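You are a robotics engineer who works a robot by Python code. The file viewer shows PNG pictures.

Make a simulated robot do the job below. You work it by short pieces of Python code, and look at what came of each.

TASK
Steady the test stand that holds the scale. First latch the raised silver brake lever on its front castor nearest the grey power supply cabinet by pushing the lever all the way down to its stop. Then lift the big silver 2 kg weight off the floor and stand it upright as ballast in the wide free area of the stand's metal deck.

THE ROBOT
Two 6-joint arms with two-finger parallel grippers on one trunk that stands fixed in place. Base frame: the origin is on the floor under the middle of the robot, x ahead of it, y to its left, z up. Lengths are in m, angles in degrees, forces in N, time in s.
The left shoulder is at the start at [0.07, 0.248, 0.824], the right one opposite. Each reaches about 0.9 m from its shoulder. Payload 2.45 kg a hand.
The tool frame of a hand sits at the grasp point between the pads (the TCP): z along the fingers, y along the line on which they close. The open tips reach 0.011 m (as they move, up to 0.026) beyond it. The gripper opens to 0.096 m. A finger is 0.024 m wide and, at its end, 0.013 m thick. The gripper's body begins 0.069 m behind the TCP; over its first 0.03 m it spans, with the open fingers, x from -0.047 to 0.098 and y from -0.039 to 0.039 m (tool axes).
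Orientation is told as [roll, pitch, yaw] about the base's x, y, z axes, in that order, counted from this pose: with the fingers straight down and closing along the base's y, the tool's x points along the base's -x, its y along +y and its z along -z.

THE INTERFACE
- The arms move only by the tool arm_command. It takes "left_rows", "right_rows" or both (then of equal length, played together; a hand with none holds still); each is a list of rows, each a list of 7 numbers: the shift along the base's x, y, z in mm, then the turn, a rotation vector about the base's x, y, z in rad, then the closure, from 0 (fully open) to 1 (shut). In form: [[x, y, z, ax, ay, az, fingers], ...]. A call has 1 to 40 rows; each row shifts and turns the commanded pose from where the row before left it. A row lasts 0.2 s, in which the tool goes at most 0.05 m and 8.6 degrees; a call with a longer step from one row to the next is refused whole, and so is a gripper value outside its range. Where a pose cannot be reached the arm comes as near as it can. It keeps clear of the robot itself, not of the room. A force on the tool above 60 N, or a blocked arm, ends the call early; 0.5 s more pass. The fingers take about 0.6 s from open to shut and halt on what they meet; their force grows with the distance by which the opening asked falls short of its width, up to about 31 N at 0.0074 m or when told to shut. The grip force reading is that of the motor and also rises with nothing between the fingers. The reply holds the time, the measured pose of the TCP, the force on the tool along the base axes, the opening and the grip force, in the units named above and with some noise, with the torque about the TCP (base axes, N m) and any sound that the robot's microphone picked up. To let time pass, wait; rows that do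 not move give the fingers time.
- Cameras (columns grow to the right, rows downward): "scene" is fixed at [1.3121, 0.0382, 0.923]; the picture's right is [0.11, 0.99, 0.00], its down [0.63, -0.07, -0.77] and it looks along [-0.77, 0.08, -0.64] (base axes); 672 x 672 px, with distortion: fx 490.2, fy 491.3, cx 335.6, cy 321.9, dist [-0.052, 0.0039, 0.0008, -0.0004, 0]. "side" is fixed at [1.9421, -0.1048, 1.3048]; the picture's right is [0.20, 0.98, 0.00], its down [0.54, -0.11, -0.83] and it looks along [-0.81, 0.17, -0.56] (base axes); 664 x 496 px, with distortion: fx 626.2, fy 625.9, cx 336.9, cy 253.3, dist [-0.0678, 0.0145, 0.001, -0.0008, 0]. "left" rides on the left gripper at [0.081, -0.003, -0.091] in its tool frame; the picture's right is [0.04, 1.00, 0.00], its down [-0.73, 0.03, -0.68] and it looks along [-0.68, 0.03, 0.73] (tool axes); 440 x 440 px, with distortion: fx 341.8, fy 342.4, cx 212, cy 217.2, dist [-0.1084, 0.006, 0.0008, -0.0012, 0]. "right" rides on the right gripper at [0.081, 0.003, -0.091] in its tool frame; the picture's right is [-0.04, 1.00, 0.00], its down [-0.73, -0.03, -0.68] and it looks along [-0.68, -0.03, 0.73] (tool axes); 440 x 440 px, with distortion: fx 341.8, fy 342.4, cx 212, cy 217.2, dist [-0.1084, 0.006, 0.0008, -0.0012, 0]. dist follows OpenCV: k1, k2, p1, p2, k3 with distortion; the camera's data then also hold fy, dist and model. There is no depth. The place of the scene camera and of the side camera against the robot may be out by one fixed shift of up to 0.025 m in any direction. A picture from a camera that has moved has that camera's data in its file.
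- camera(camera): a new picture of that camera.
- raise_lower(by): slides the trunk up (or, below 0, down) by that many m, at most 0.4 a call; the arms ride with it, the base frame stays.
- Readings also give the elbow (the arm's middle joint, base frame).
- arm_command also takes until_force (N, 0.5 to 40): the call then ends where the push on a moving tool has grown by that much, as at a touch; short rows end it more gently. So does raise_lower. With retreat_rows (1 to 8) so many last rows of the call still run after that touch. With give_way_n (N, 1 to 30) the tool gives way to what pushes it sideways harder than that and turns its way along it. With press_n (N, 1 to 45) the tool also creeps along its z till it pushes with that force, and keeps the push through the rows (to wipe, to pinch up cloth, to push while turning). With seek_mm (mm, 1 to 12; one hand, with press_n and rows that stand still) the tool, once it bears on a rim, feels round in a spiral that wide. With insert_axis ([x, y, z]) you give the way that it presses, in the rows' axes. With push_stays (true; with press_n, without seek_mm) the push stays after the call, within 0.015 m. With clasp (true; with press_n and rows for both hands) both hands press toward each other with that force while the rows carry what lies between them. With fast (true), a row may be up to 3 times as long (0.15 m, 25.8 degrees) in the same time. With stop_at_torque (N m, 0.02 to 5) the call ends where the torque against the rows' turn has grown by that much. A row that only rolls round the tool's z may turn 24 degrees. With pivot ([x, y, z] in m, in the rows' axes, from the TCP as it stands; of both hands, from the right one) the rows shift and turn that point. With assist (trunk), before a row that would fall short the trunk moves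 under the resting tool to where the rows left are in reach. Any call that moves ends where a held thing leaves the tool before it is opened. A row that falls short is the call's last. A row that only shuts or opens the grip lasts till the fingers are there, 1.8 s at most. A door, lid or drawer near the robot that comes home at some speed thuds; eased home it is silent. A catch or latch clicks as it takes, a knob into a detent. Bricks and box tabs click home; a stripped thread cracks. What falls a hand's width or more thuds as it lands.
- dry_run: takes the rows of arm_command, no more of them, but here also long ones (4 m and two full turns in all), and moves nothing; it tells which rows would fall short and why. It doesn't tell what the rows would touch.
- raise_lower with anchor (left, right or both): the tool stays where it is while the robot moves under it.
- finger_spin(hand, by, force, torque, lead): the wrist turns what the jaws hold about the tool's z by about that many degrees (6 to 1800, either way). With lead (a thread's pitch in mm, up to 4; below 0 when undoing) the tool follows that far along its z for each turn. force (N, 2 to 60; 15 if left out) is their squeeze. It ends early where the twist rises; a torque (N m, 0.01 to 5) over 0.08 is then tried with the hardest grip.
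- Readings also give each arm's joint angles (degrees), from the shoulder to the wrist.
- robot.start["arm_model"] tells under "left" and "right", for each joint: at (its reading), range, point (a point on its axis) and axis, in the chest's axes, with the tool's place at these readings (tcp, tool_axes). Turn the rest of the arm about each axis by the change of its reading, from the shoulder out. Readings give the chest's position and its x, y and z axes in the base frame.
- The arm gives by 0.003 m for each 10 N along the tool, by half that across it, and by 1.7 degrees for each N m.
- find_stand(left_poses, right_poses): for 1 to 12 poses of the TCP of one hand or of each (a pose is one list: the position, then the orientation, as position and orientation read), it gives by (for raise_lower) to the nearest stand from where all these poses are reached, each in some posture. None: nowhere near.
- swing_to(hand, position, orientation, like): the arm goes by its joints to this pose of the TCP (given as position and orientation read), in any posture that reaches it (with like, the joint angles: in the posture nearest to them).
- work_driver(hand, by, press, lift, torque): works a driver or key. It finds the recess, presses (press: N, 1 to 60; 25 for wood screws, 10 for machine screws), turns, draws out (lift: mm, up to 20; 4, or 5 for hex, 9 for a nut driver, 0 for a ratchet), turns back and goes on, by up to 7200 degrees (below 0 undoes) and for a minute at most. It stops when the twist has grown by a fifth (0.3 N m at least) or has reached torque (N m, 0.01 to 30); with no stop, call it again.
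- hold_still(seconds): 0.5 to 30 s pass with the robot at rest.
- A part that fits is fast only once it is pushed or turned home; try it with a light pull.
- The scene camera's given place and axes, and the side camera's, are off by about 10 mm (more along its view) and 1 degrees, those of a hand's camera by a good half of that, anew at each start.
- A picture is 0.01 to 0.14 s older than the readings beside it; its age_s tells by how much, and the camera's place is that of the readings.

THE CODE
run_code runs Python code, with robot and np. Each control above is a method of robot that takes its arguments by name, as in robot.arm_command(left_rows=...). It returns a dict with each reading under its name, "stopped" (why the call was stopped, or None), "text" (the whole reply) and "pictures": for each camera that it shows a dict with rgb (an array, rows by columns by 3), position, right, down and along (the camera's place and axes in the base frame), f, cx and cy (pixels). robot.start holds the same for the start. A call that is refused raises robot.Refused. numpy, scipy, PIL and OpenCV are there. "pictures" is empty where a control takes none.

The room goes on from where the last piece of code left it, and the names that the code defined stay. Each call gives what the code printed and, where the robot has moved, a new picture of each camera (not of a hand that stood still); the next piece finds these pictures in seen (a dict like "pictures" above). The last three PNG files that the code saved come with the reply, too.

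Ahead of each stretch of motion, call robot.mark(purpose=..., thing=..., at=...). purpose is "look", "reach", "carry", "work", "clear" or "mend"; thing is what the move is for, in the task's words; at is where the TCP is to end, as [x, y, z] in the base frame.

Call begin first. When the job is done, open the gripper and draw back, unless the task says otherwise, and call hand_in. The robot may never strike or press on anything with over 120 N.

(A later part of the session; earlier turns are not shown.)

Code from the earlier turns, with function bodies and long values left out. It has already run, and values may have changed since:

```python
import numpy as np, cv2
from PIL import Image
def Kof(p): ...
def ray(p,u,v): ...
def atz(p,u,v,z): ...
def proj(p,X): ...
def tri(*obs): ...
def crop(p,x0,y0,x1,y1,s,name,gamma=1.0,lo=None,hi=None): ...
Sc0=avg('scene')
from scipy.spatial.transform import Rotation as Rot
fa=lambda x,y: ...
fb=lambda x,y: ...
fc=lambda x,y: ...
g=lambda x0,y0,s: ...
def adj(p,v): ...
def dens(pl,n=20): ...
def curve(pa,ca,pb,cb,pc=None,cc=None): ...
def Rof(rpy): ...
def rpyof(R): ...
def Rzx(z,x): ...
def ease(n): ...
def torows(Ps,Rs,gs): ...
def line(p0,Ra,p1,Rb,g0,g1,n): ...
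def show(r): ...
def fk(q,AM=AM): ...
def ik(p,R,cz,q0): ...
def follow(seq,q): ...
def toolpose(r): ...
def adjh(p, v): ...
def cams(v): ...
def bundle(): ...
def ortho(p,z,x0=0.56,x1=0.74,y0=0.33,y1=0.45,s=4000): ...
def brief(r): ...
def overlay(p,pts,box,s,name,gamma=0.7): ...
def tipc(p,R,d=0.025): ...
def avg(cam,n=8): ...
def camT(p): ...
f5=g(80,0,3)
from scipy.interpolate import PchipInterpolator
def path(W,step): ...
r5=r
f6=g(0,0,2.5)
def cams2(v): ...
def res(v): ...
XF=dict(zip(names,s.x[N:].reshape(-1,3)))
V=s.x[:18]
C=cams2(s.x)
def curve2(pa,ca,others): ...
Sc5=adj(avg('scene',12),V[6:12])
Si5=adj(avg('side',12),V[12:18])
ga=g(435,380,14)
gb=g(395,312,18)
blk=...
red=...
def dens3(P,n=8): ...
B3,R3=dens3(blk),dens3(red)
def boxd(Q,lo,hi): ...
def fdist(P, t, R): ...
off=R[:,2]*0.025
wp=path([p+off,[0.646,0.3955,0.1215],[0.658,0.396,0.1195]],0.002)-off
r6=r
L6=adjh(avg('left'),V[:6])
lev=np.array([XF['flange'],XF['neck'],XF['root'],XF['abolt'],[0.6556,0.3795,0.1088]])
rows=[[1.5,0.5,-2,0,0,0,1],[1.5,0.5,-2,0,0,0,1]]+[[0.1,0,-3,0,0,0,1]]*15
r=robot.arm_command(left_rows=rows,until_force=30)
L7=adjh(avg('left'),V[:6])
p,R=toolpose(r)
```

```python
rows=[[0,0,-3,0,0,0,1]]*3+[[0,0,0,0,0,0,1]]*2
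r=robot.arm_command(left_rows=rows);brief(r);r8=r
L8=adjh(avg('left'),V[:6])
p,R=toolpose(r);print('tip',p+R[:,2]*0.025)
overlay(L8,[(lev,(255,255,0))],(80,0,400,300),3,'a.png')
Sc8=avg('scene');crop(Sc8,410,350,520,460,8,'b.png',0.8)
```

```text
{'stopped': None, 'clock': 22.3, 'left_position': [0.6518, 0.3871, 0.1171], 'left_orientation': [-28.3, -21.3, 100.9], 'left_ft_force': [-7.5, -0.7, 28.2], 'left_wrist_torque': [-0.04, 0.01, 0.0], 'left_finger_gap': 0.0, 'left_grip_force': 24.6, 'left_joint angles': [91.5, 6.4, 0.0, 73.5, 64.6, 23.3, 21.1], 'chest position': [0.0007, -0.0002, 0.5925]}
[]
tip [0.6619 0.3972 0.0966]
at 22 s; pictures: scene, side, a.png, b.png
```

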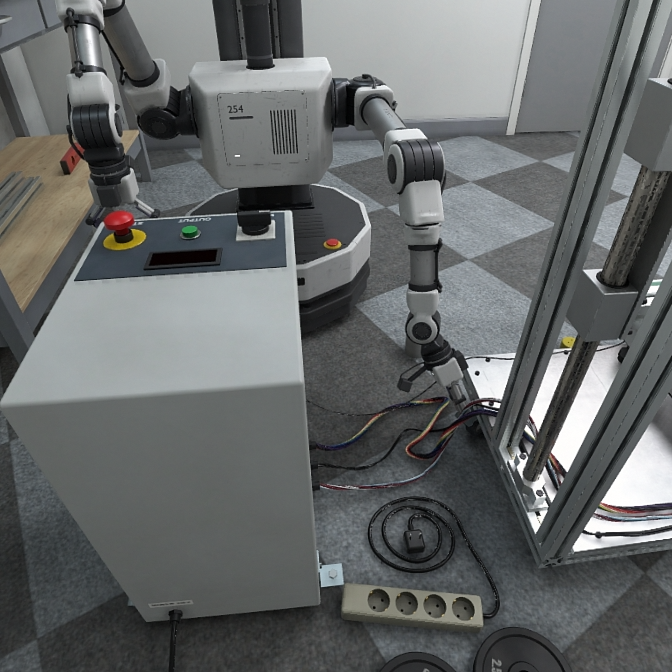

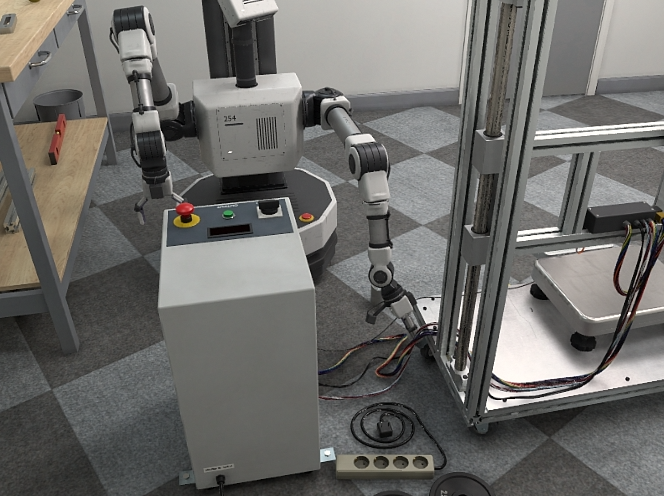

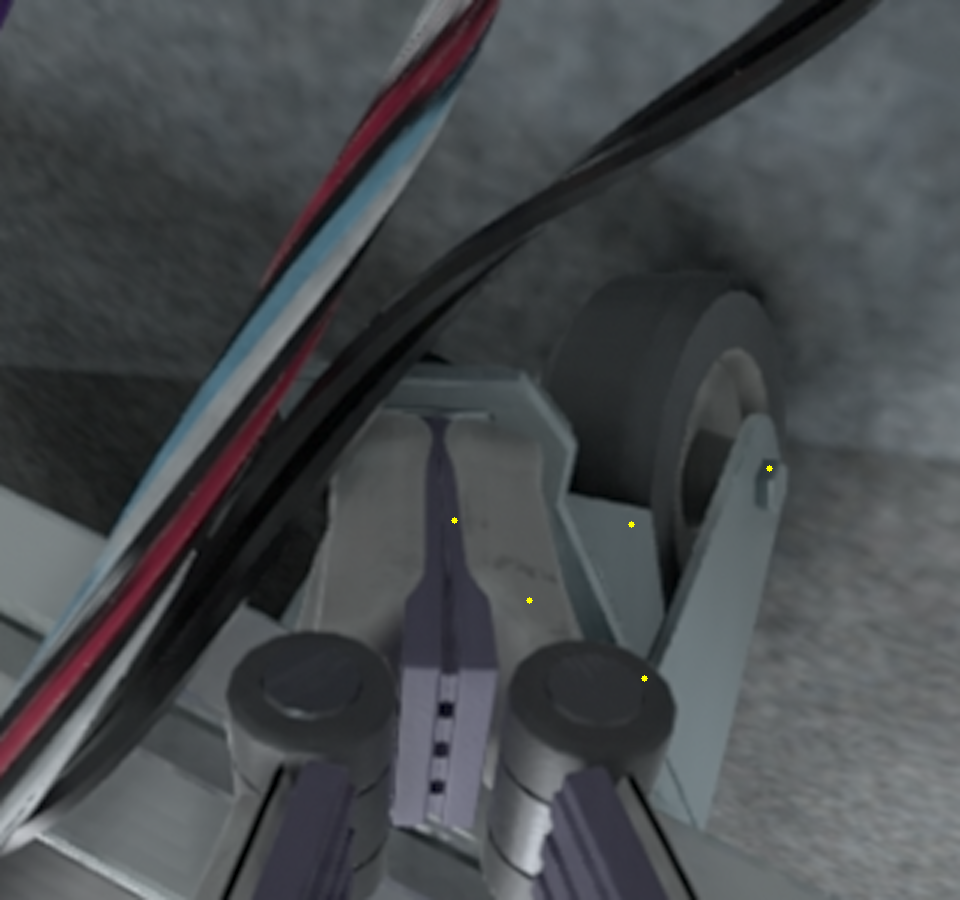

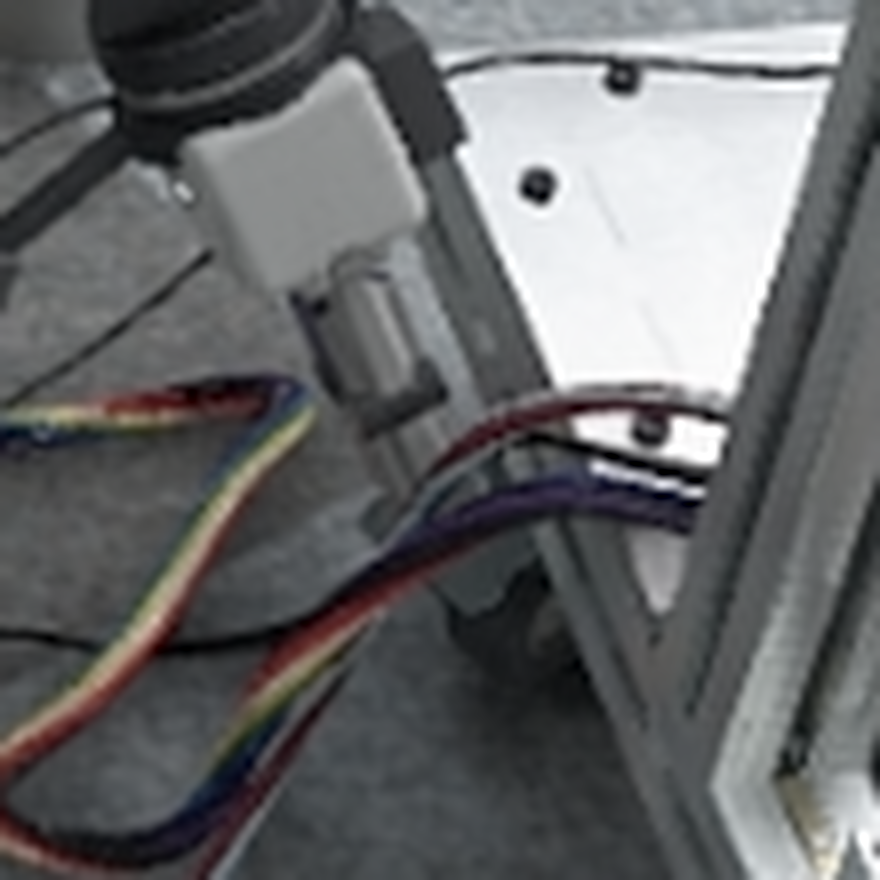

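```python
W=XF['wtop'].copy()
def ring(c,r,z,n=24): return np.array([[c[0]+r*np.cos(a),c[1]+r*np.sin(a),z] for a in np.linspace(0,2*np.pi,n,endpoint=False)])
rings=[(ring(W,0.031,0),(255,0,0)),(ring(W,0.031,0.07),(0,255,0)),(ring(W,0.026,0.1),(0,0,255))]
overlay(C['Sc'],rings,(392,308,442,366),15,'a.png',0.9)
overlay(C['L'],rings,(160,30,230,110),11,'b.png',0.9)
overlay(C['Si'],rings,(360,266,400,312),18,'c.png',0.9)
```

```text
at 22 s; pictures: a.png, b.png, c.png
```

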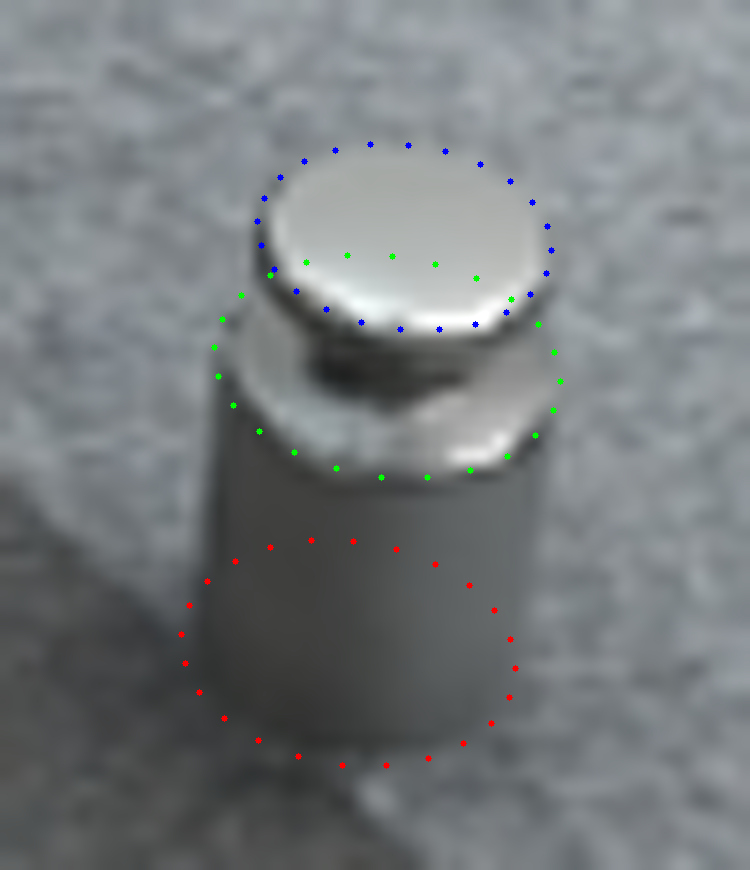

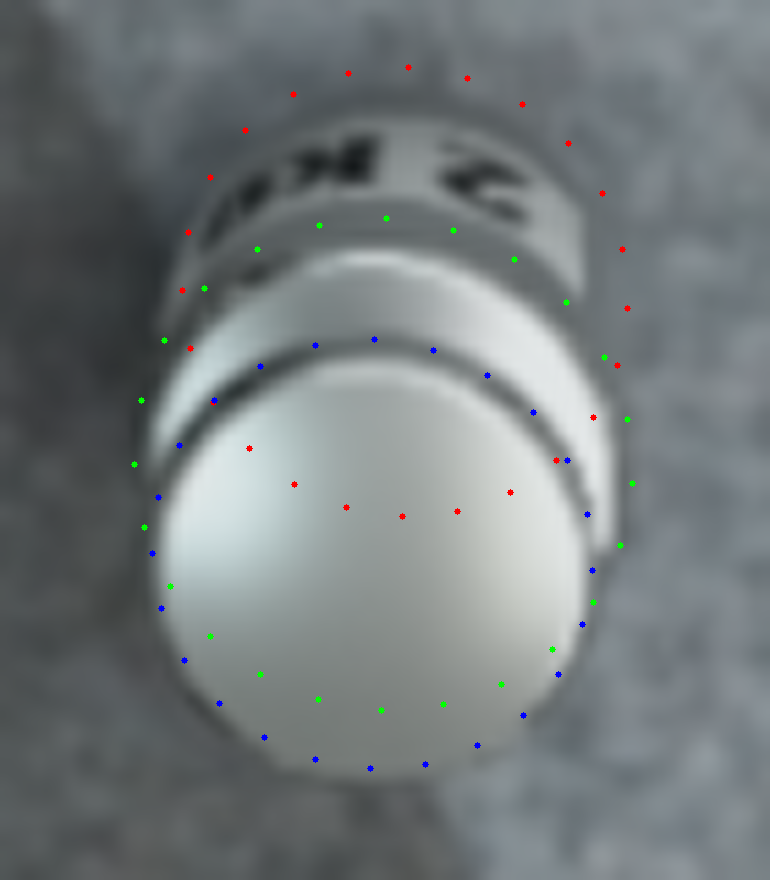

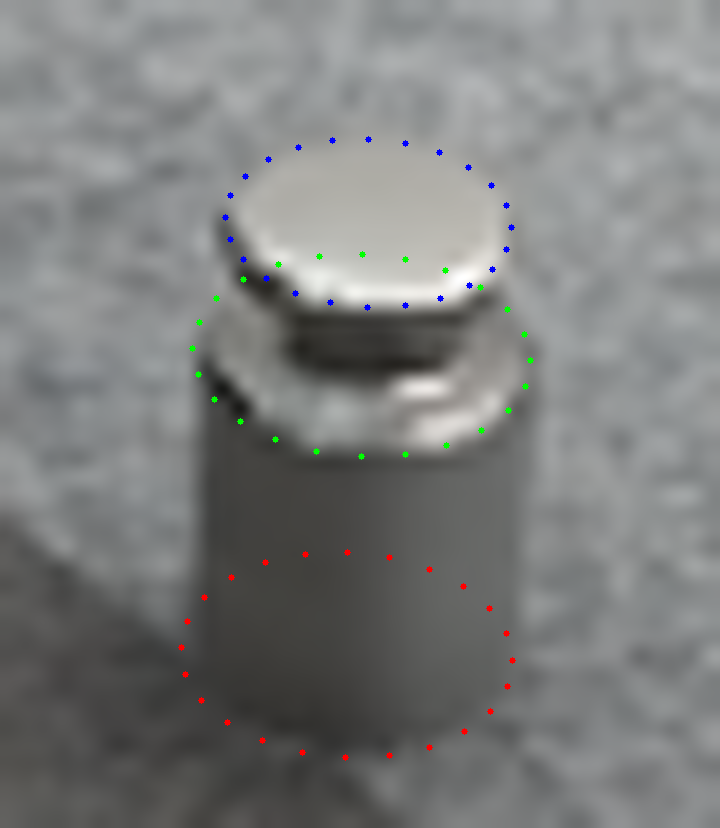

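```python
print('base foot',[atz(C['Sc'],u,v,0.02) for u,v in((305,334),(335,326),(355,310),(366,290))])
print('scale feet',atz(C['L1'],157,131,0.175),atz(C['L1'],263,179,0.175),'edge',tri((C['L1'],262,208),(C['Si'],350+555/3,200+183/3)))
def ortho2(p,z,x0=0.5,x1=1.05,y0=0.35,y1=0.9,s=1200):
    xs=np.arange(x0,x1,1/s);ys=np.arange(y1,y0,-1/s);X,Y=np.meshgrid(xs,ys)
    uv=proj(p,np.c_[X.ravel(),Y.ravel(),np.full(X.size,z)]).reshape(*X.shape,2).astype(np.float32)
    im=np.ascontiguousarray(np.clip(cv2.remap(p['rgb'].astype(np.float32),uv[...,0],uv[...,1],cv2.INTER_CUBIC),0,255).astype(np.uint8))
    for x in np.arange(x0,x1,0.1):
        c=int((x-x0)*s);cv2.line(im,(c,0),(c,im.shape[0]),(255,255,0),1);cv2.putText(im,'%.2f'%x,(c+2,12),0,0.4,(255,0,0))
    for y in np.arange(0.4,y1,0.1):
        c=int((y1-y)*s);cv2.line(im,(0,c),(im.shape[1],c),(255,255,0),1);cv2.putText(im,'%.2f'%y,(2,c-2),0,0.4,(255,0,0))
    return im
Image.fromarray(np.hstack([ortho2(C['L'],0.166),ortho2(C['L1'],0.166)])).save('a.png')
cz=0.592;G=np.array([0.343,0.365,0.062])
p8,R8=toolpose(r8)
for pit,y0,y1 in((28,15,48),(25,20,50)):
    Rg=Rof([0,-pit,y0]);Rd=Rof([0,-pit,y1]);print(pit,y0,y1)
    follow([(p8,R8,cz),([0.61,0.365,0.19],R8,cz),([0.42,0.36,0.19],Rof([-5,-pit,y0+15]),cz),(G-0.095*Rg[:,2]+[0.02,0,0],Rg,cz),(G,Rg,cz),([0.36,0.375,0.17],Rg,cz),([0.45,0.43,0.28],Rof([0,-pit,35]),cz),([0.69,0.61,0.27],Rd,cz),([0.69,0.61,0.228],Rd,cz)],np.array(r8['left_joint angles']))
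```

```text
base foot [array([0.2629, 0.0626, 0.02  ]), array([0.2366, 0.1512, 0.02  ]), array([0.1681, 0.219 , 0.02  ]), array([0.0692, 0.2677, 0.02  ])]
scale feet [0.8481 0.7891 0.175 ] [0.6142 0.7895 0.175 ] edge (array([0.5855, 0.7616, 0.2604]), [0.0136, 0.0136])
28 15 48
[105.   5.   0.  95.  54.  29.  35.] 0.0 elbow [0.44 0.28 0.66] wrist [0.53 0.28 0.36] min [93.  5.  0. 76. 54. 24. 23.] max [105.   6.   0.  95.  63.  29.  35.]
[107.  24.   0. 131.   5.  53.  -0.] 0.0 elbow [0.41 0.4  0.67] wrist [0.33 0.33 0.37] min [105.   6.   0.  98.   5.  30.  -0.] max [108.  24.   0. 131.  47.  53.  37.]
[ 91.  28.   0. 137.  -6.  73. -10.] 0.0 elbow [0.4  0.42 0.57] wrist [0.23 0.33 0.33] min [ 91.  24.   0. 131.  -6.  55. -10.] max [106.  28.   0. 137.   5.  73.  -1.]
[ 81.  22.   0. 120.  -6.  66.  -1.] 0.0 elbow [0.41 0.39 0.51] wrist [0.25 0.34 0.24] min [ 81.  22.   0. 120.  -6.  66.  -9.] max [ 90.  27.   0. 136.  -6.  73.  -1.]
[101.  35.   0. 135.  -4.  62. -18.] 0.0 elbow [0.38 0.46 0.62] wrist [0.27 0.35 0.35] min [ 82.  22.   0. 121.  -7.  62. -18.] max [101.  35.   0. 135.  -4.  66.  -2.]
[128.  39.   0. 130.  32.  43. -34.] 0.0 elbow [0.32 0.49 0.75] wrist [0.37 0.37 0.46] min [103.  35.   0. 130.  -2.  43. -34.] max [128.  40.   0. 135.  32.  61. -19.]
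[ 103.   30.    0.   54.  144.   25. -132.] 0.0 elbow [0.4  0.43 0.64] wrist [0.63 0.54 0.45] min [ 103.   30.    0.   54.   35.   19. -132.] max [128.  39.   0. 126. 144.  41. -36.]
[  96.   29.    0.   49.  149.   23. -135.] 0.0 elbow [0.4  0.43 0.6 ] wrist [0.63 0.54 0.41] min [  96.   29.    0.   49.  144.   23. -135.] max [ 103.   30.    0.   53.  149.   25. -132.]
25 20 50
[105.   5.   0.  95.  54.  29.  35.] 0.0 elbow [0.44 0.28 0.66] wrist [0.53 0.28 0.36] min [93.  5.  0. 76. 54. 24. 23.] max [105.   6.   0.  95.  63.  29.  35.]
[108.  22.   0. 130.   9.  49.   3.] 0.0 elbow [0.41 0.39 0.67] wrist [0.34 0.32 0.38] min [106.   6.   0.  98.   9.  30.   3.] max [109.  22.   0. 130.  48.  49.  37.]
[ 94.  25.   0. 136.  -1.  68.  -5.] 0.0 elbow [0.41 0.41 0.58] wrist [0.24 0.32 0.34] min [ 94.  23.   0. 130.  -1.  50.  -5.] max [108.  25.   0. 136.   9.  68.   3.]
[ 83.  20.   0. 120.  -3.  62.   2.] 0.0 elbow [0.42 0.38 0.52] wrist [0.26 0.34 0.25] min [ 83.  20.   0. 120.  -3.  62.  -4.] max [ 93.  25.   0. 135.  -1.  67.   2.]
[102.  32.   0. 134.   1.  58. -14.] 0.0 elbow [0.39 0.45 0.63] wrist [0.28 0.35 0.36] min [ 84.  21.   0. 121.  -3.  58. -14.] max [102.  32.   0. 134.   1.  62.   1.]
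[129.  40.   0. 129.  37.  40. -39.] 0.0 elbow [0.31 0.49 0.75] wrist [0.38 0.38 0.47] min [104.  33.   0. 129.   3.  40. -39.] max [129.  40.   0. 134.  37.  57. -15.]
[ 102.   29.    0.   49.  151.   30. -138.] 0.0 elbow [0.4  0.43 0.63] wrist [0.63 0.54 0.46] min [ 102.   29.    0.   49.   40.   20. -138.] max [129.  40.   0. 125. 151.  37. -42.]
[  95.   28.    0.   44.  156.   29. -140.] 0.0 elbow [0.4  0.43 0.59] wrist [0.63 0.54 0.42] min [  95.   28.    0.   44.  151.   29. -140.] max [ 101.   29.    0.   49.  156.   30. -138.]
at 22 s; pictures: a.png
```

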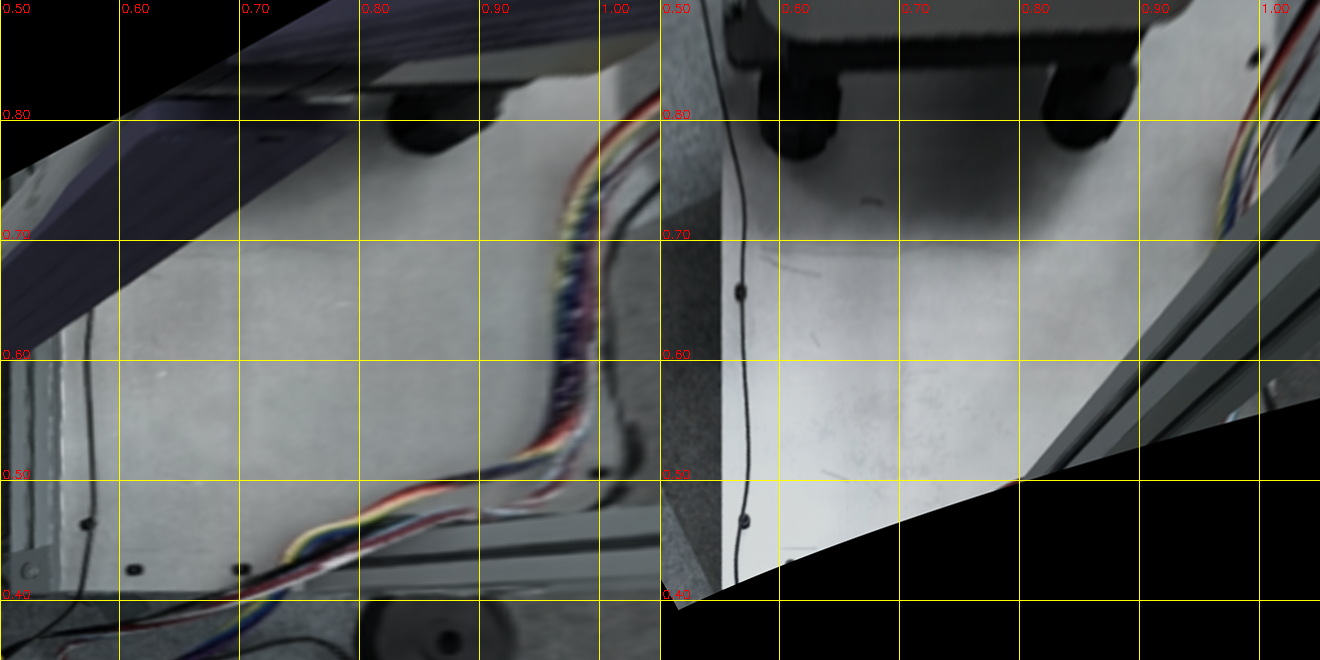

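```python
out=np.array([0.612,0.363,0.185])
rows=[[-0.5,0,6,0,0,0,1],[-1,0,9,0,0,0,1]]
d=(out-(p8+[0,0,0.003]))*1000
for a in(0.14,0.22,0.26,0.24,0.14): rows.append([*map(float,d*a),0,0,0,1])
robot.mark(purpose='clear',thing='brake lever',at=[float(a) for a in out])
r=robot.arm_command(left_rows=rows);brief(r);r9=r
L9=adjh(avg('left'),V[:6])
overlay(L9,[(lev,(255,255,0))],(120,0,400,220),4,'a.png')
Sc9=avg('scene')
im=np.hstack([k['rgb'][385:445,440:500] for k in(Sc0,Sc8,Sc9)])
Image.fromarray(cv2.resize(np.clip(im*1.7,0,255).astype(np.uint8),None,fx=8,fy=8,interpolation=cv2.INTER_CUBIC)).save('b.png')
```

```text
{'stopped': None, 'clock': 24.2, 'left_position': [0.6119, 0.3637, 0.1871], 'left_orientation': [-27.8, -21.2, 100.8], 'left_ft_force': [-0.7, 0.2, -1.0], 'left_wrist_torque': [0.03, 0.01, -0.01], 'left_finger_gap': 0.0, 'left_grip_force': 25.6, 'left_joint angles': [104.9, 4.7, 0.0, 94.2, 54.7, 28.3, 33.8], 'chest position': [0.003, 0.0004, 0.5919]}
[]
at 24 s; pictures: scene, left, side, a.png, b.png
```

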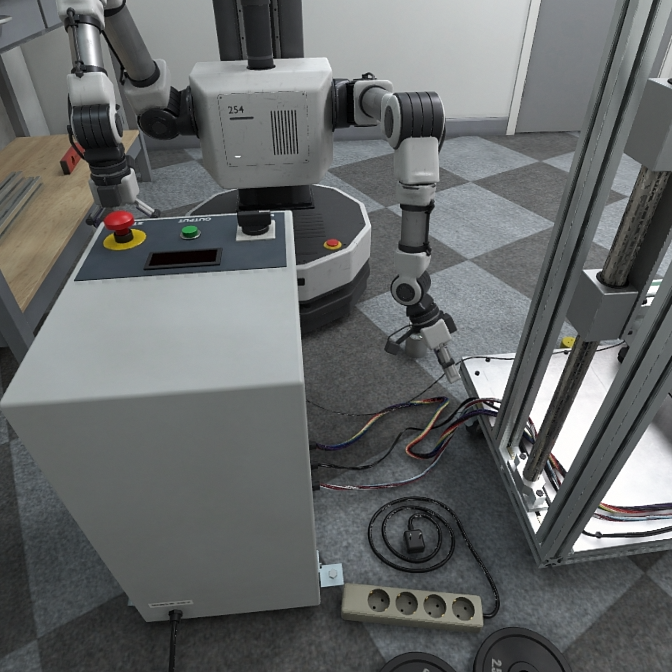

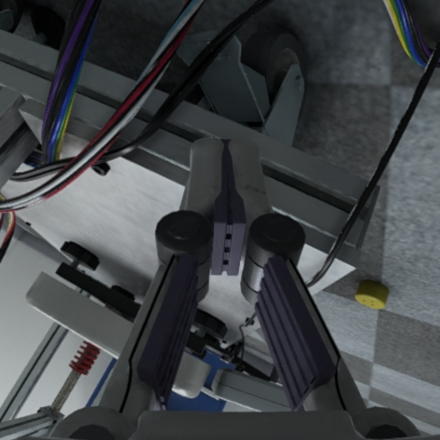

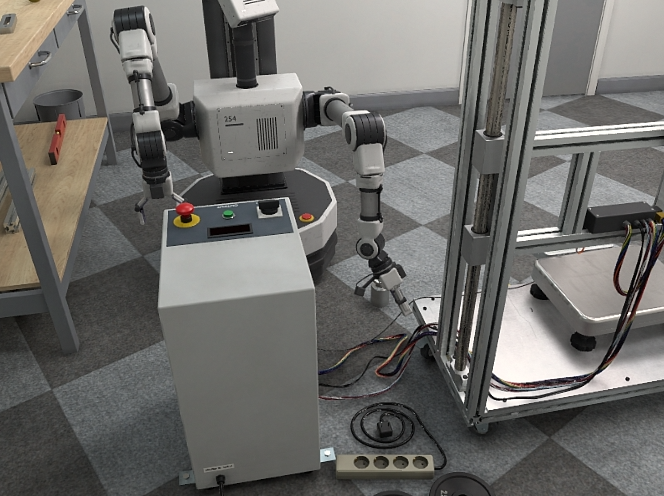

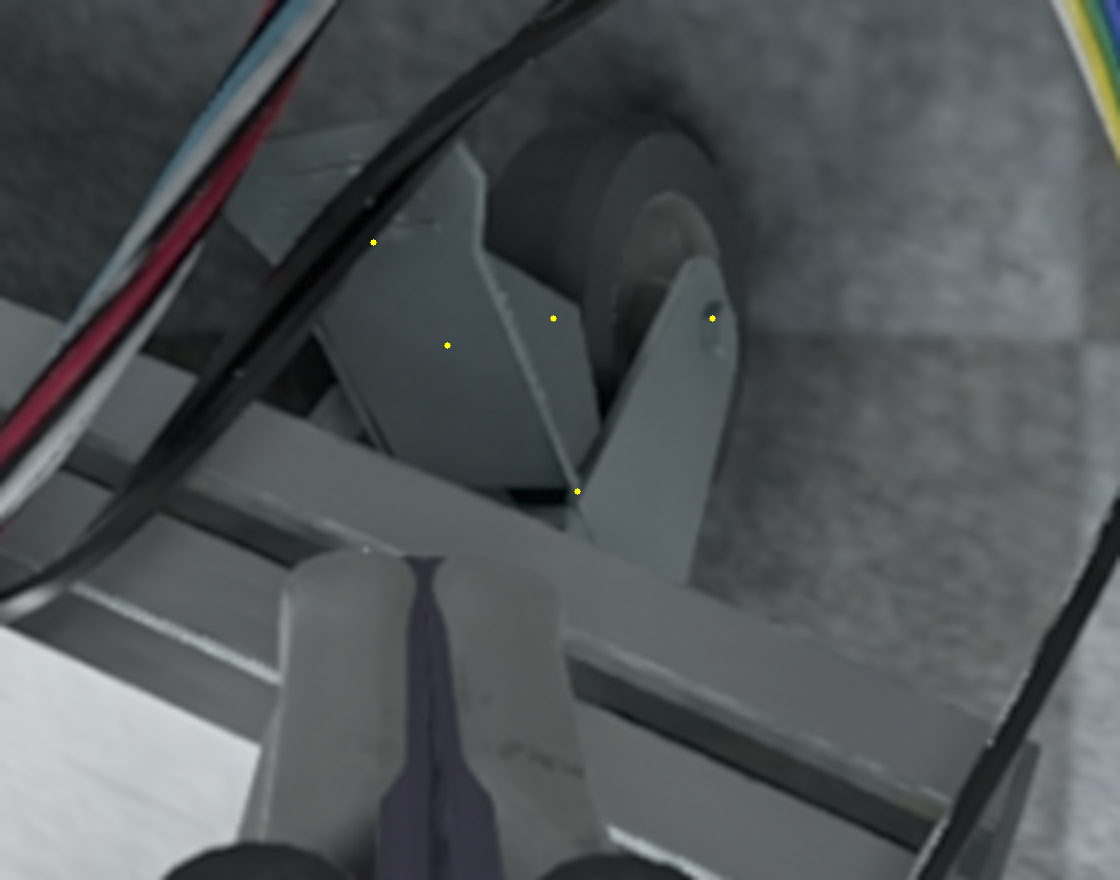

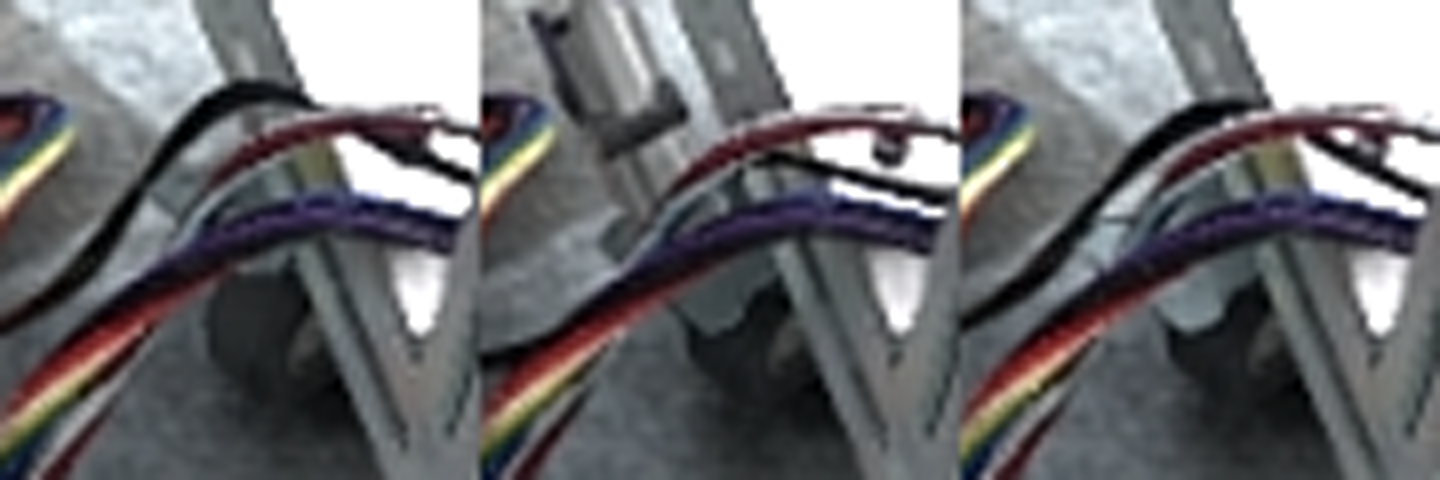

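```python
hax=np.array([0.87,0.49,0]);hax/=np.linalg.norm(hax);H=XF['root']
for nm,cam_,uv,uvb in(('pressed',L7,f5(566,490),f5(768,472)),('free',L9,g(120,0,4)(480,252),g(120,0,4)(714,315))):
    sh=np.array(uvb)-proj(cam_,XF['abolt'])[0];an=np.arange(0,45,0.25)
    e=[np.linalg.norm(proj(cam_,H+Rot.from_rotvec(hax*np.radians(a)).apply(XF['neck']-H))[0]+sh-uv) for a in an];print(nm,an[np.argmin(e)],min(e))
def flow(W,Ra,Rb,n,gs,rs=None):
    W=np.array(W,float);s=np.r_[0,np.cumsum(np.linalg.norm(np.diff(W,axis=0),axis=1))];e=ease(n)
    Ps=PchipInterpolator(s,W)(e*s[-1]);rv=Rot.from_matrix(Rb@Ra.T).as_rotvec()
    re=e if rs is None else np.interp(e,*rs)
    return torows(Ps,[Rot.from_rotvec(rv*a).as_matrix()@Ra for a in re],np.interp(e,*gs))
Rg=Rof([0,-30,15]);p,R=toolpose(r9)
pg=np.array([0.328,0.361,0.15])
rows=flow([p,[0.57,0.355,0.222],[0.46,0.355,0.215],pg],R,Rg,17,([0,0.25,0.8,1],[1,1,0,0]))
d=robot.dry_run(left_rows=rows);print(d['text'],np.degrees(np.linalg.norm(np.array(rows)[:,3:6],axis=1)).max())
if d['text']=='every row is in reach':
    robot.mark(purpose='reach',thing='2 kg weight',at=[float(a) for a in G])
    r=robot.arm_command(left_rows=rows);brief(r);r10=r
    L10=adjh(avg('left'),V[:6])
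    rings=[(ring(G,0.0305,0),(255,0,0)),(ring(G,0.0305,0.07),(0,255,0)),(ring(G,0.026,0.1),(0,0,255))]
    overlay(L10,rings,(60,0,400,260),3,'a.png',0.9)
```

```text
pressed 22.5 3.712542749266328
free 20.75 2.5346941886841416
every row is in reach 7.154691573730324
{'stopped': None, 'clock': 28.6, 'left_position': [0.3279, 0.3596, 0.1474], 'left_orientation': [-0.2, -30.2, 15.3], 'left_ft_force': [0.2, 0.3, 0.3], 'left_wrist_torque': [0.02, -0.01, -0.01], 'left_finger_gap': 0.0957, 'left_grip_force': 0.1, 'left_joint angles': [91.4, 29.2, 0.0, 136.2, -6.9, 74.6, -10.6], 'chest position': [0.0026, 0.0007, 0.5919]}
[]
at 29 s; pictures: scene, left, side, a.png
```

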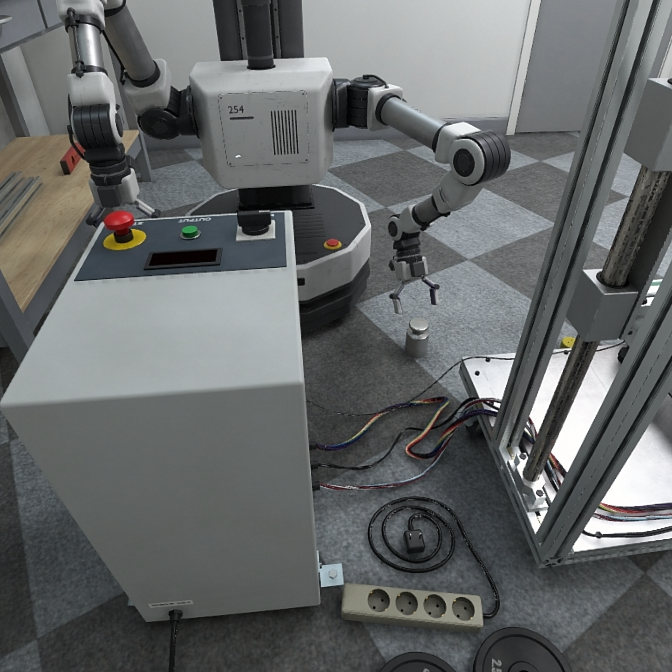

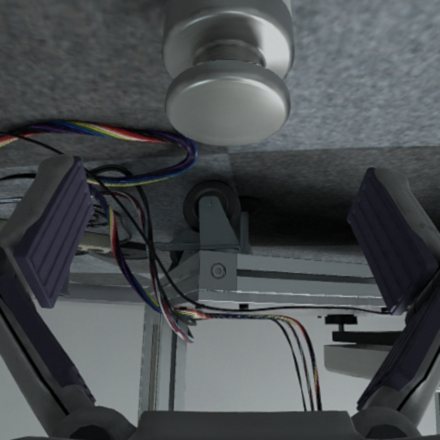

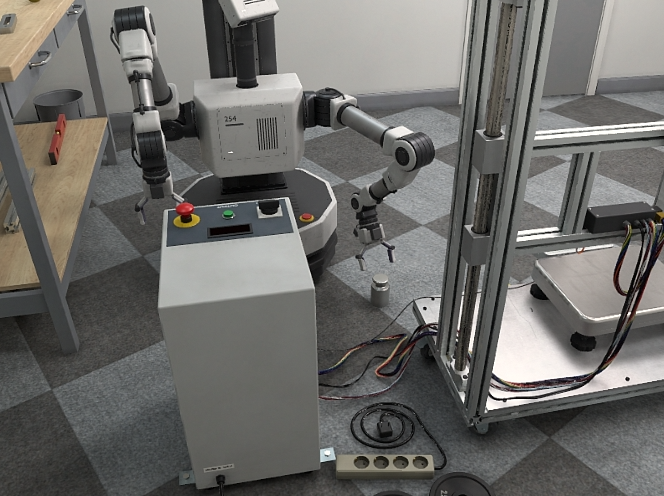

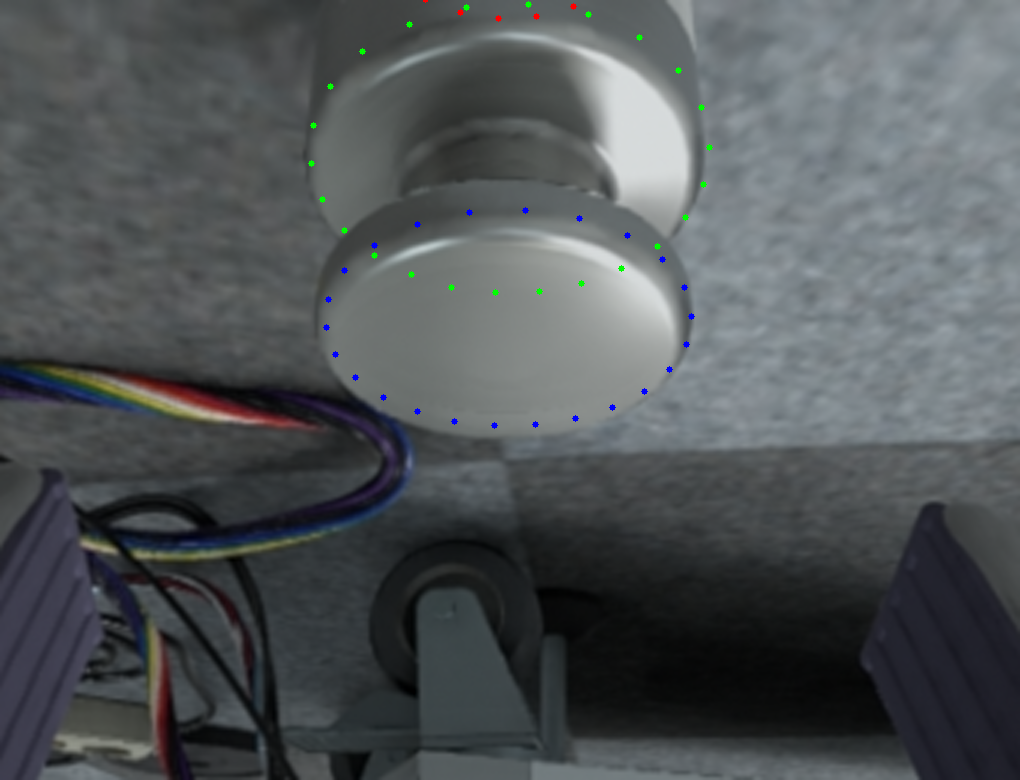

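```python
im=L10['rgb'][170:280,135:265][::-1,::-1]
Image.fromarray(cv2.resize(np.clip((im-10)*2.8,0,255).astype(np.uint8),None,fx=8,fy=8,interpolation=cv2.INTER_CUBIC)).save('a.png')
rot=lambda a:H+Rot.from_rotvec(hax*np.radians(a)).apply(lev[[0,1,2,4]]-H)
overlay(L10,[(rot(0),(255,0,0)),(rot(20),(0,255,0)),(rot(25),(0,255,255)),([XF['abolt']],(255,255,0))],(135,170,265,280),8,'b.png',0.55)
Sc10=avg('scene',12)
for nm,k in(('start',Sc0),('pressed',Sc8),('free',Sc9),('now',Sc10)):
    print(nm,k['rgb'][422:431,468:471].mean((1,2)).round(0))
```

```text
start [25. 25. 26. 25. 25. 24. 23. 22. 21.]
pressed [41. 41. 42. 45. 31. 16. 17. 17. 16.]
free [72. 75. 78. 74. 33. 15. 17. 17. 17.]
now [58. 59. 61. 61. 32. 15. 17. 17. 16.]
at 29 s; pictures: a.png, b.png
```

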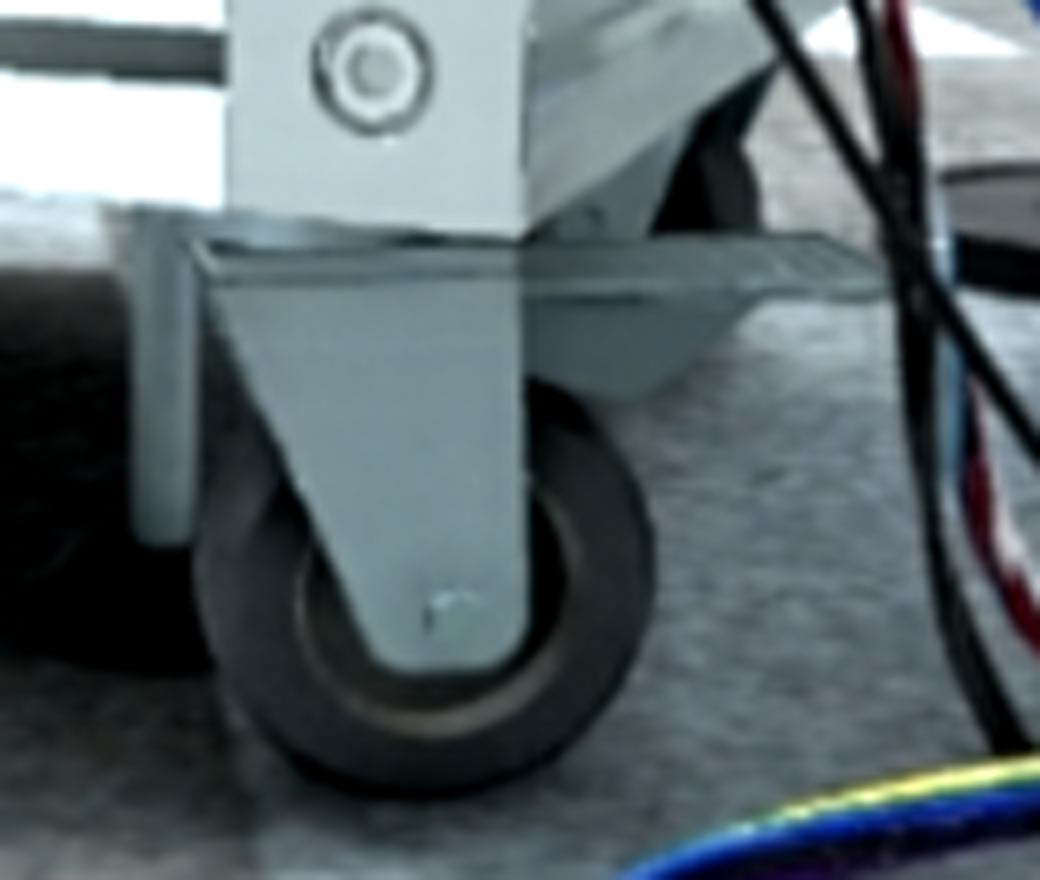

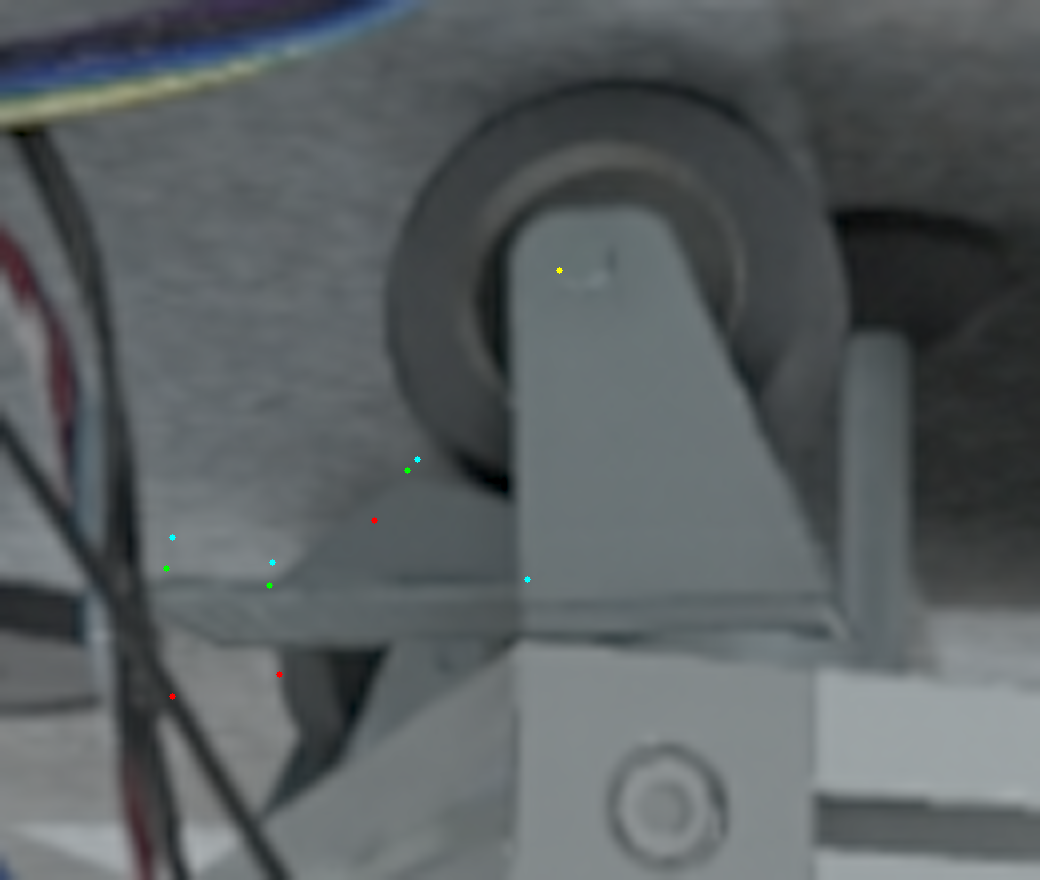

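```python
G=np.array([0.343,0.3645,0.062])
p,R=toolpose(r10)
rows=flow([p,[0.335,0.3625,0.105],G],Rg,Rg,7,([0,1],[0,0]))
robot.mark(purpose='reach',thing='2 kg weight',at=[float(a) for a in G])
r=robot.arm_command(left_rows=rows+[[0,0,0,0,0,0,0.3],[0,0,0,0,0,0,1]]);brief(r);r11=r
L11=avg('left');Sc11=avg('scene');crop(Sc11,375,265,465,370,8,'a.png',0.8)
```

```text
{'stopped': None, 'clock': 31.7, 'left_position': [0.3422, 0.366, 0.0644], 'left_orientation': [-0.1, -30.1, 15.2], 'left_ft_force': [-0.3, 0.2, 2.1], 'left_wrist_torque': [0.03, -0.06, 0.02], 'left_finger_gap': 0.0611, 'left_grip_force': 31.0, 'left_joint angles': [80.3, 21.5, 0.0, 120.2, -6.7, 69.7, -1.2], 'chest position': [0.0025, 0.0006, 0.5919]}
[]
at 32 s; pictures: scene, left, side, a.png
```

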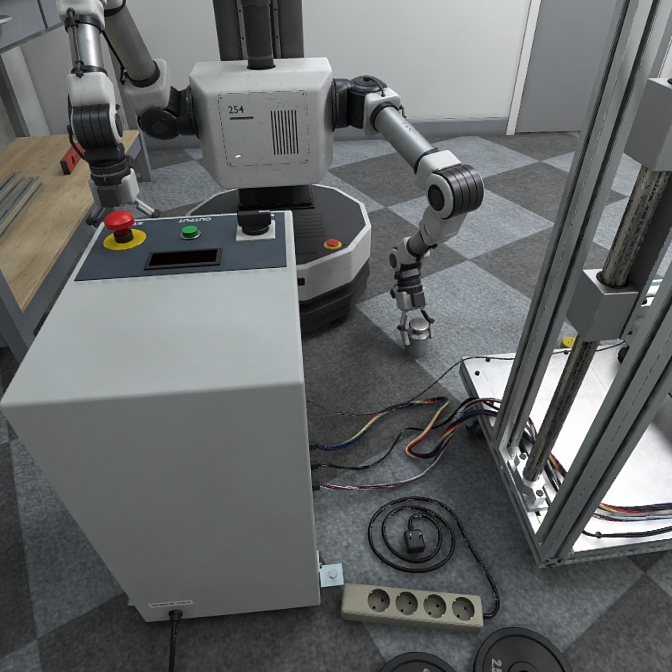

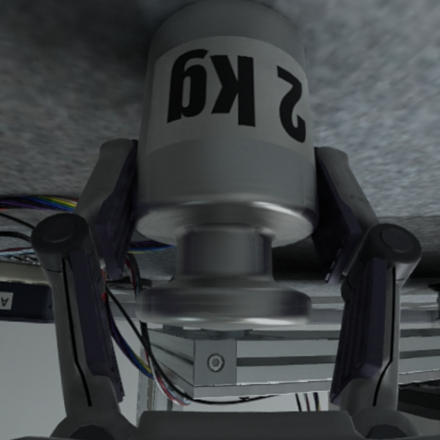

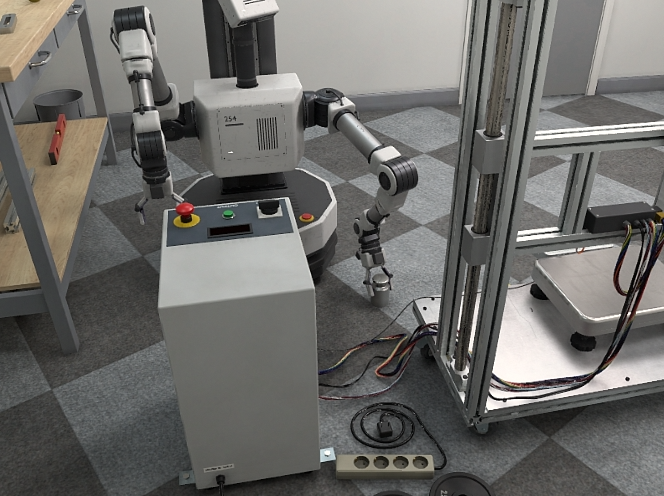

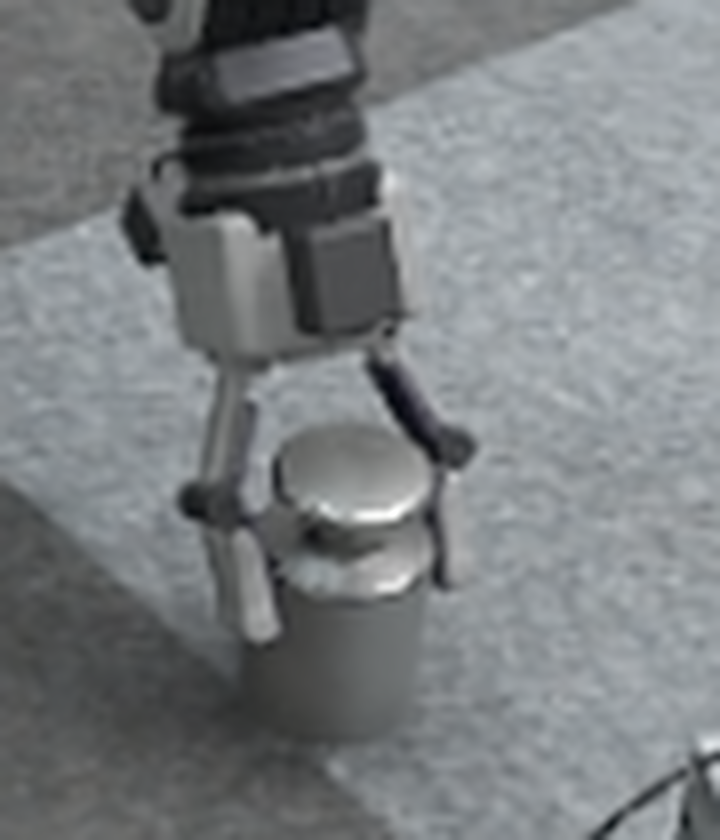

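```python
D=np.array([0.685,0.60,0.166+0.0644])
robot.mark(purpose='carry',thing='2 kg weight',at=[float(a) for a in D])
r=robot.arm_command(left_rows=[[0,0,z,0,0,0,1] for z in(3,6,9,11,8)]);brief(r);r12=r
L12=avg('left')
Image.fromarray(cv2.resize(np.clip(np.hstack([L11['rgb'],L12['rgb']])*1.5,0,255).astype(np.uint8),None,fx=1.6,fy=1.6)).save('a.png')
def slip(A,B,box=(160,40,300,125)):
    x0,y0,x1,y1=box;a=A['rgb'].mean(2).astype(np.float32);b=B['rgb'].mean(2).astype(np.float32)
    m=cv2.matchTemplate(b,a[y0:y1,x0:x1],cv2.TM_CCOEFF_NORMED);_,v,_,l=cv2.minMaxLoc(m);return l[0]-x0,l[1]-y0,round(v,2)
print(slip(L11,L12),slip(L11,L12,(160,200,300,320)))
```

```text
{'stopped': None, 'clock': 33.2, 'left_position': [0.3427, 0.366, 0.0995], 'left_orientation': [-0.3, -29.8, 15.0], 'left_ft_force': [0.7, -0.3, -19.4], 'left_wrist_torque': [0.0, 0.06, 0.0], 'left_finger_gap': 0.0611, 'left_grip_force': 30.5, 'left_joint angles': [86.0, 25.0, 0.0, 126.8, -6.9, 70.4, -5.4], 'chest position': [0.0026, 0.0005, 0.5929]}
[]
(0, 0, 0.99) (1, 0, 0.88)
at 33 s; pictures: scene, left, side, a.png
```

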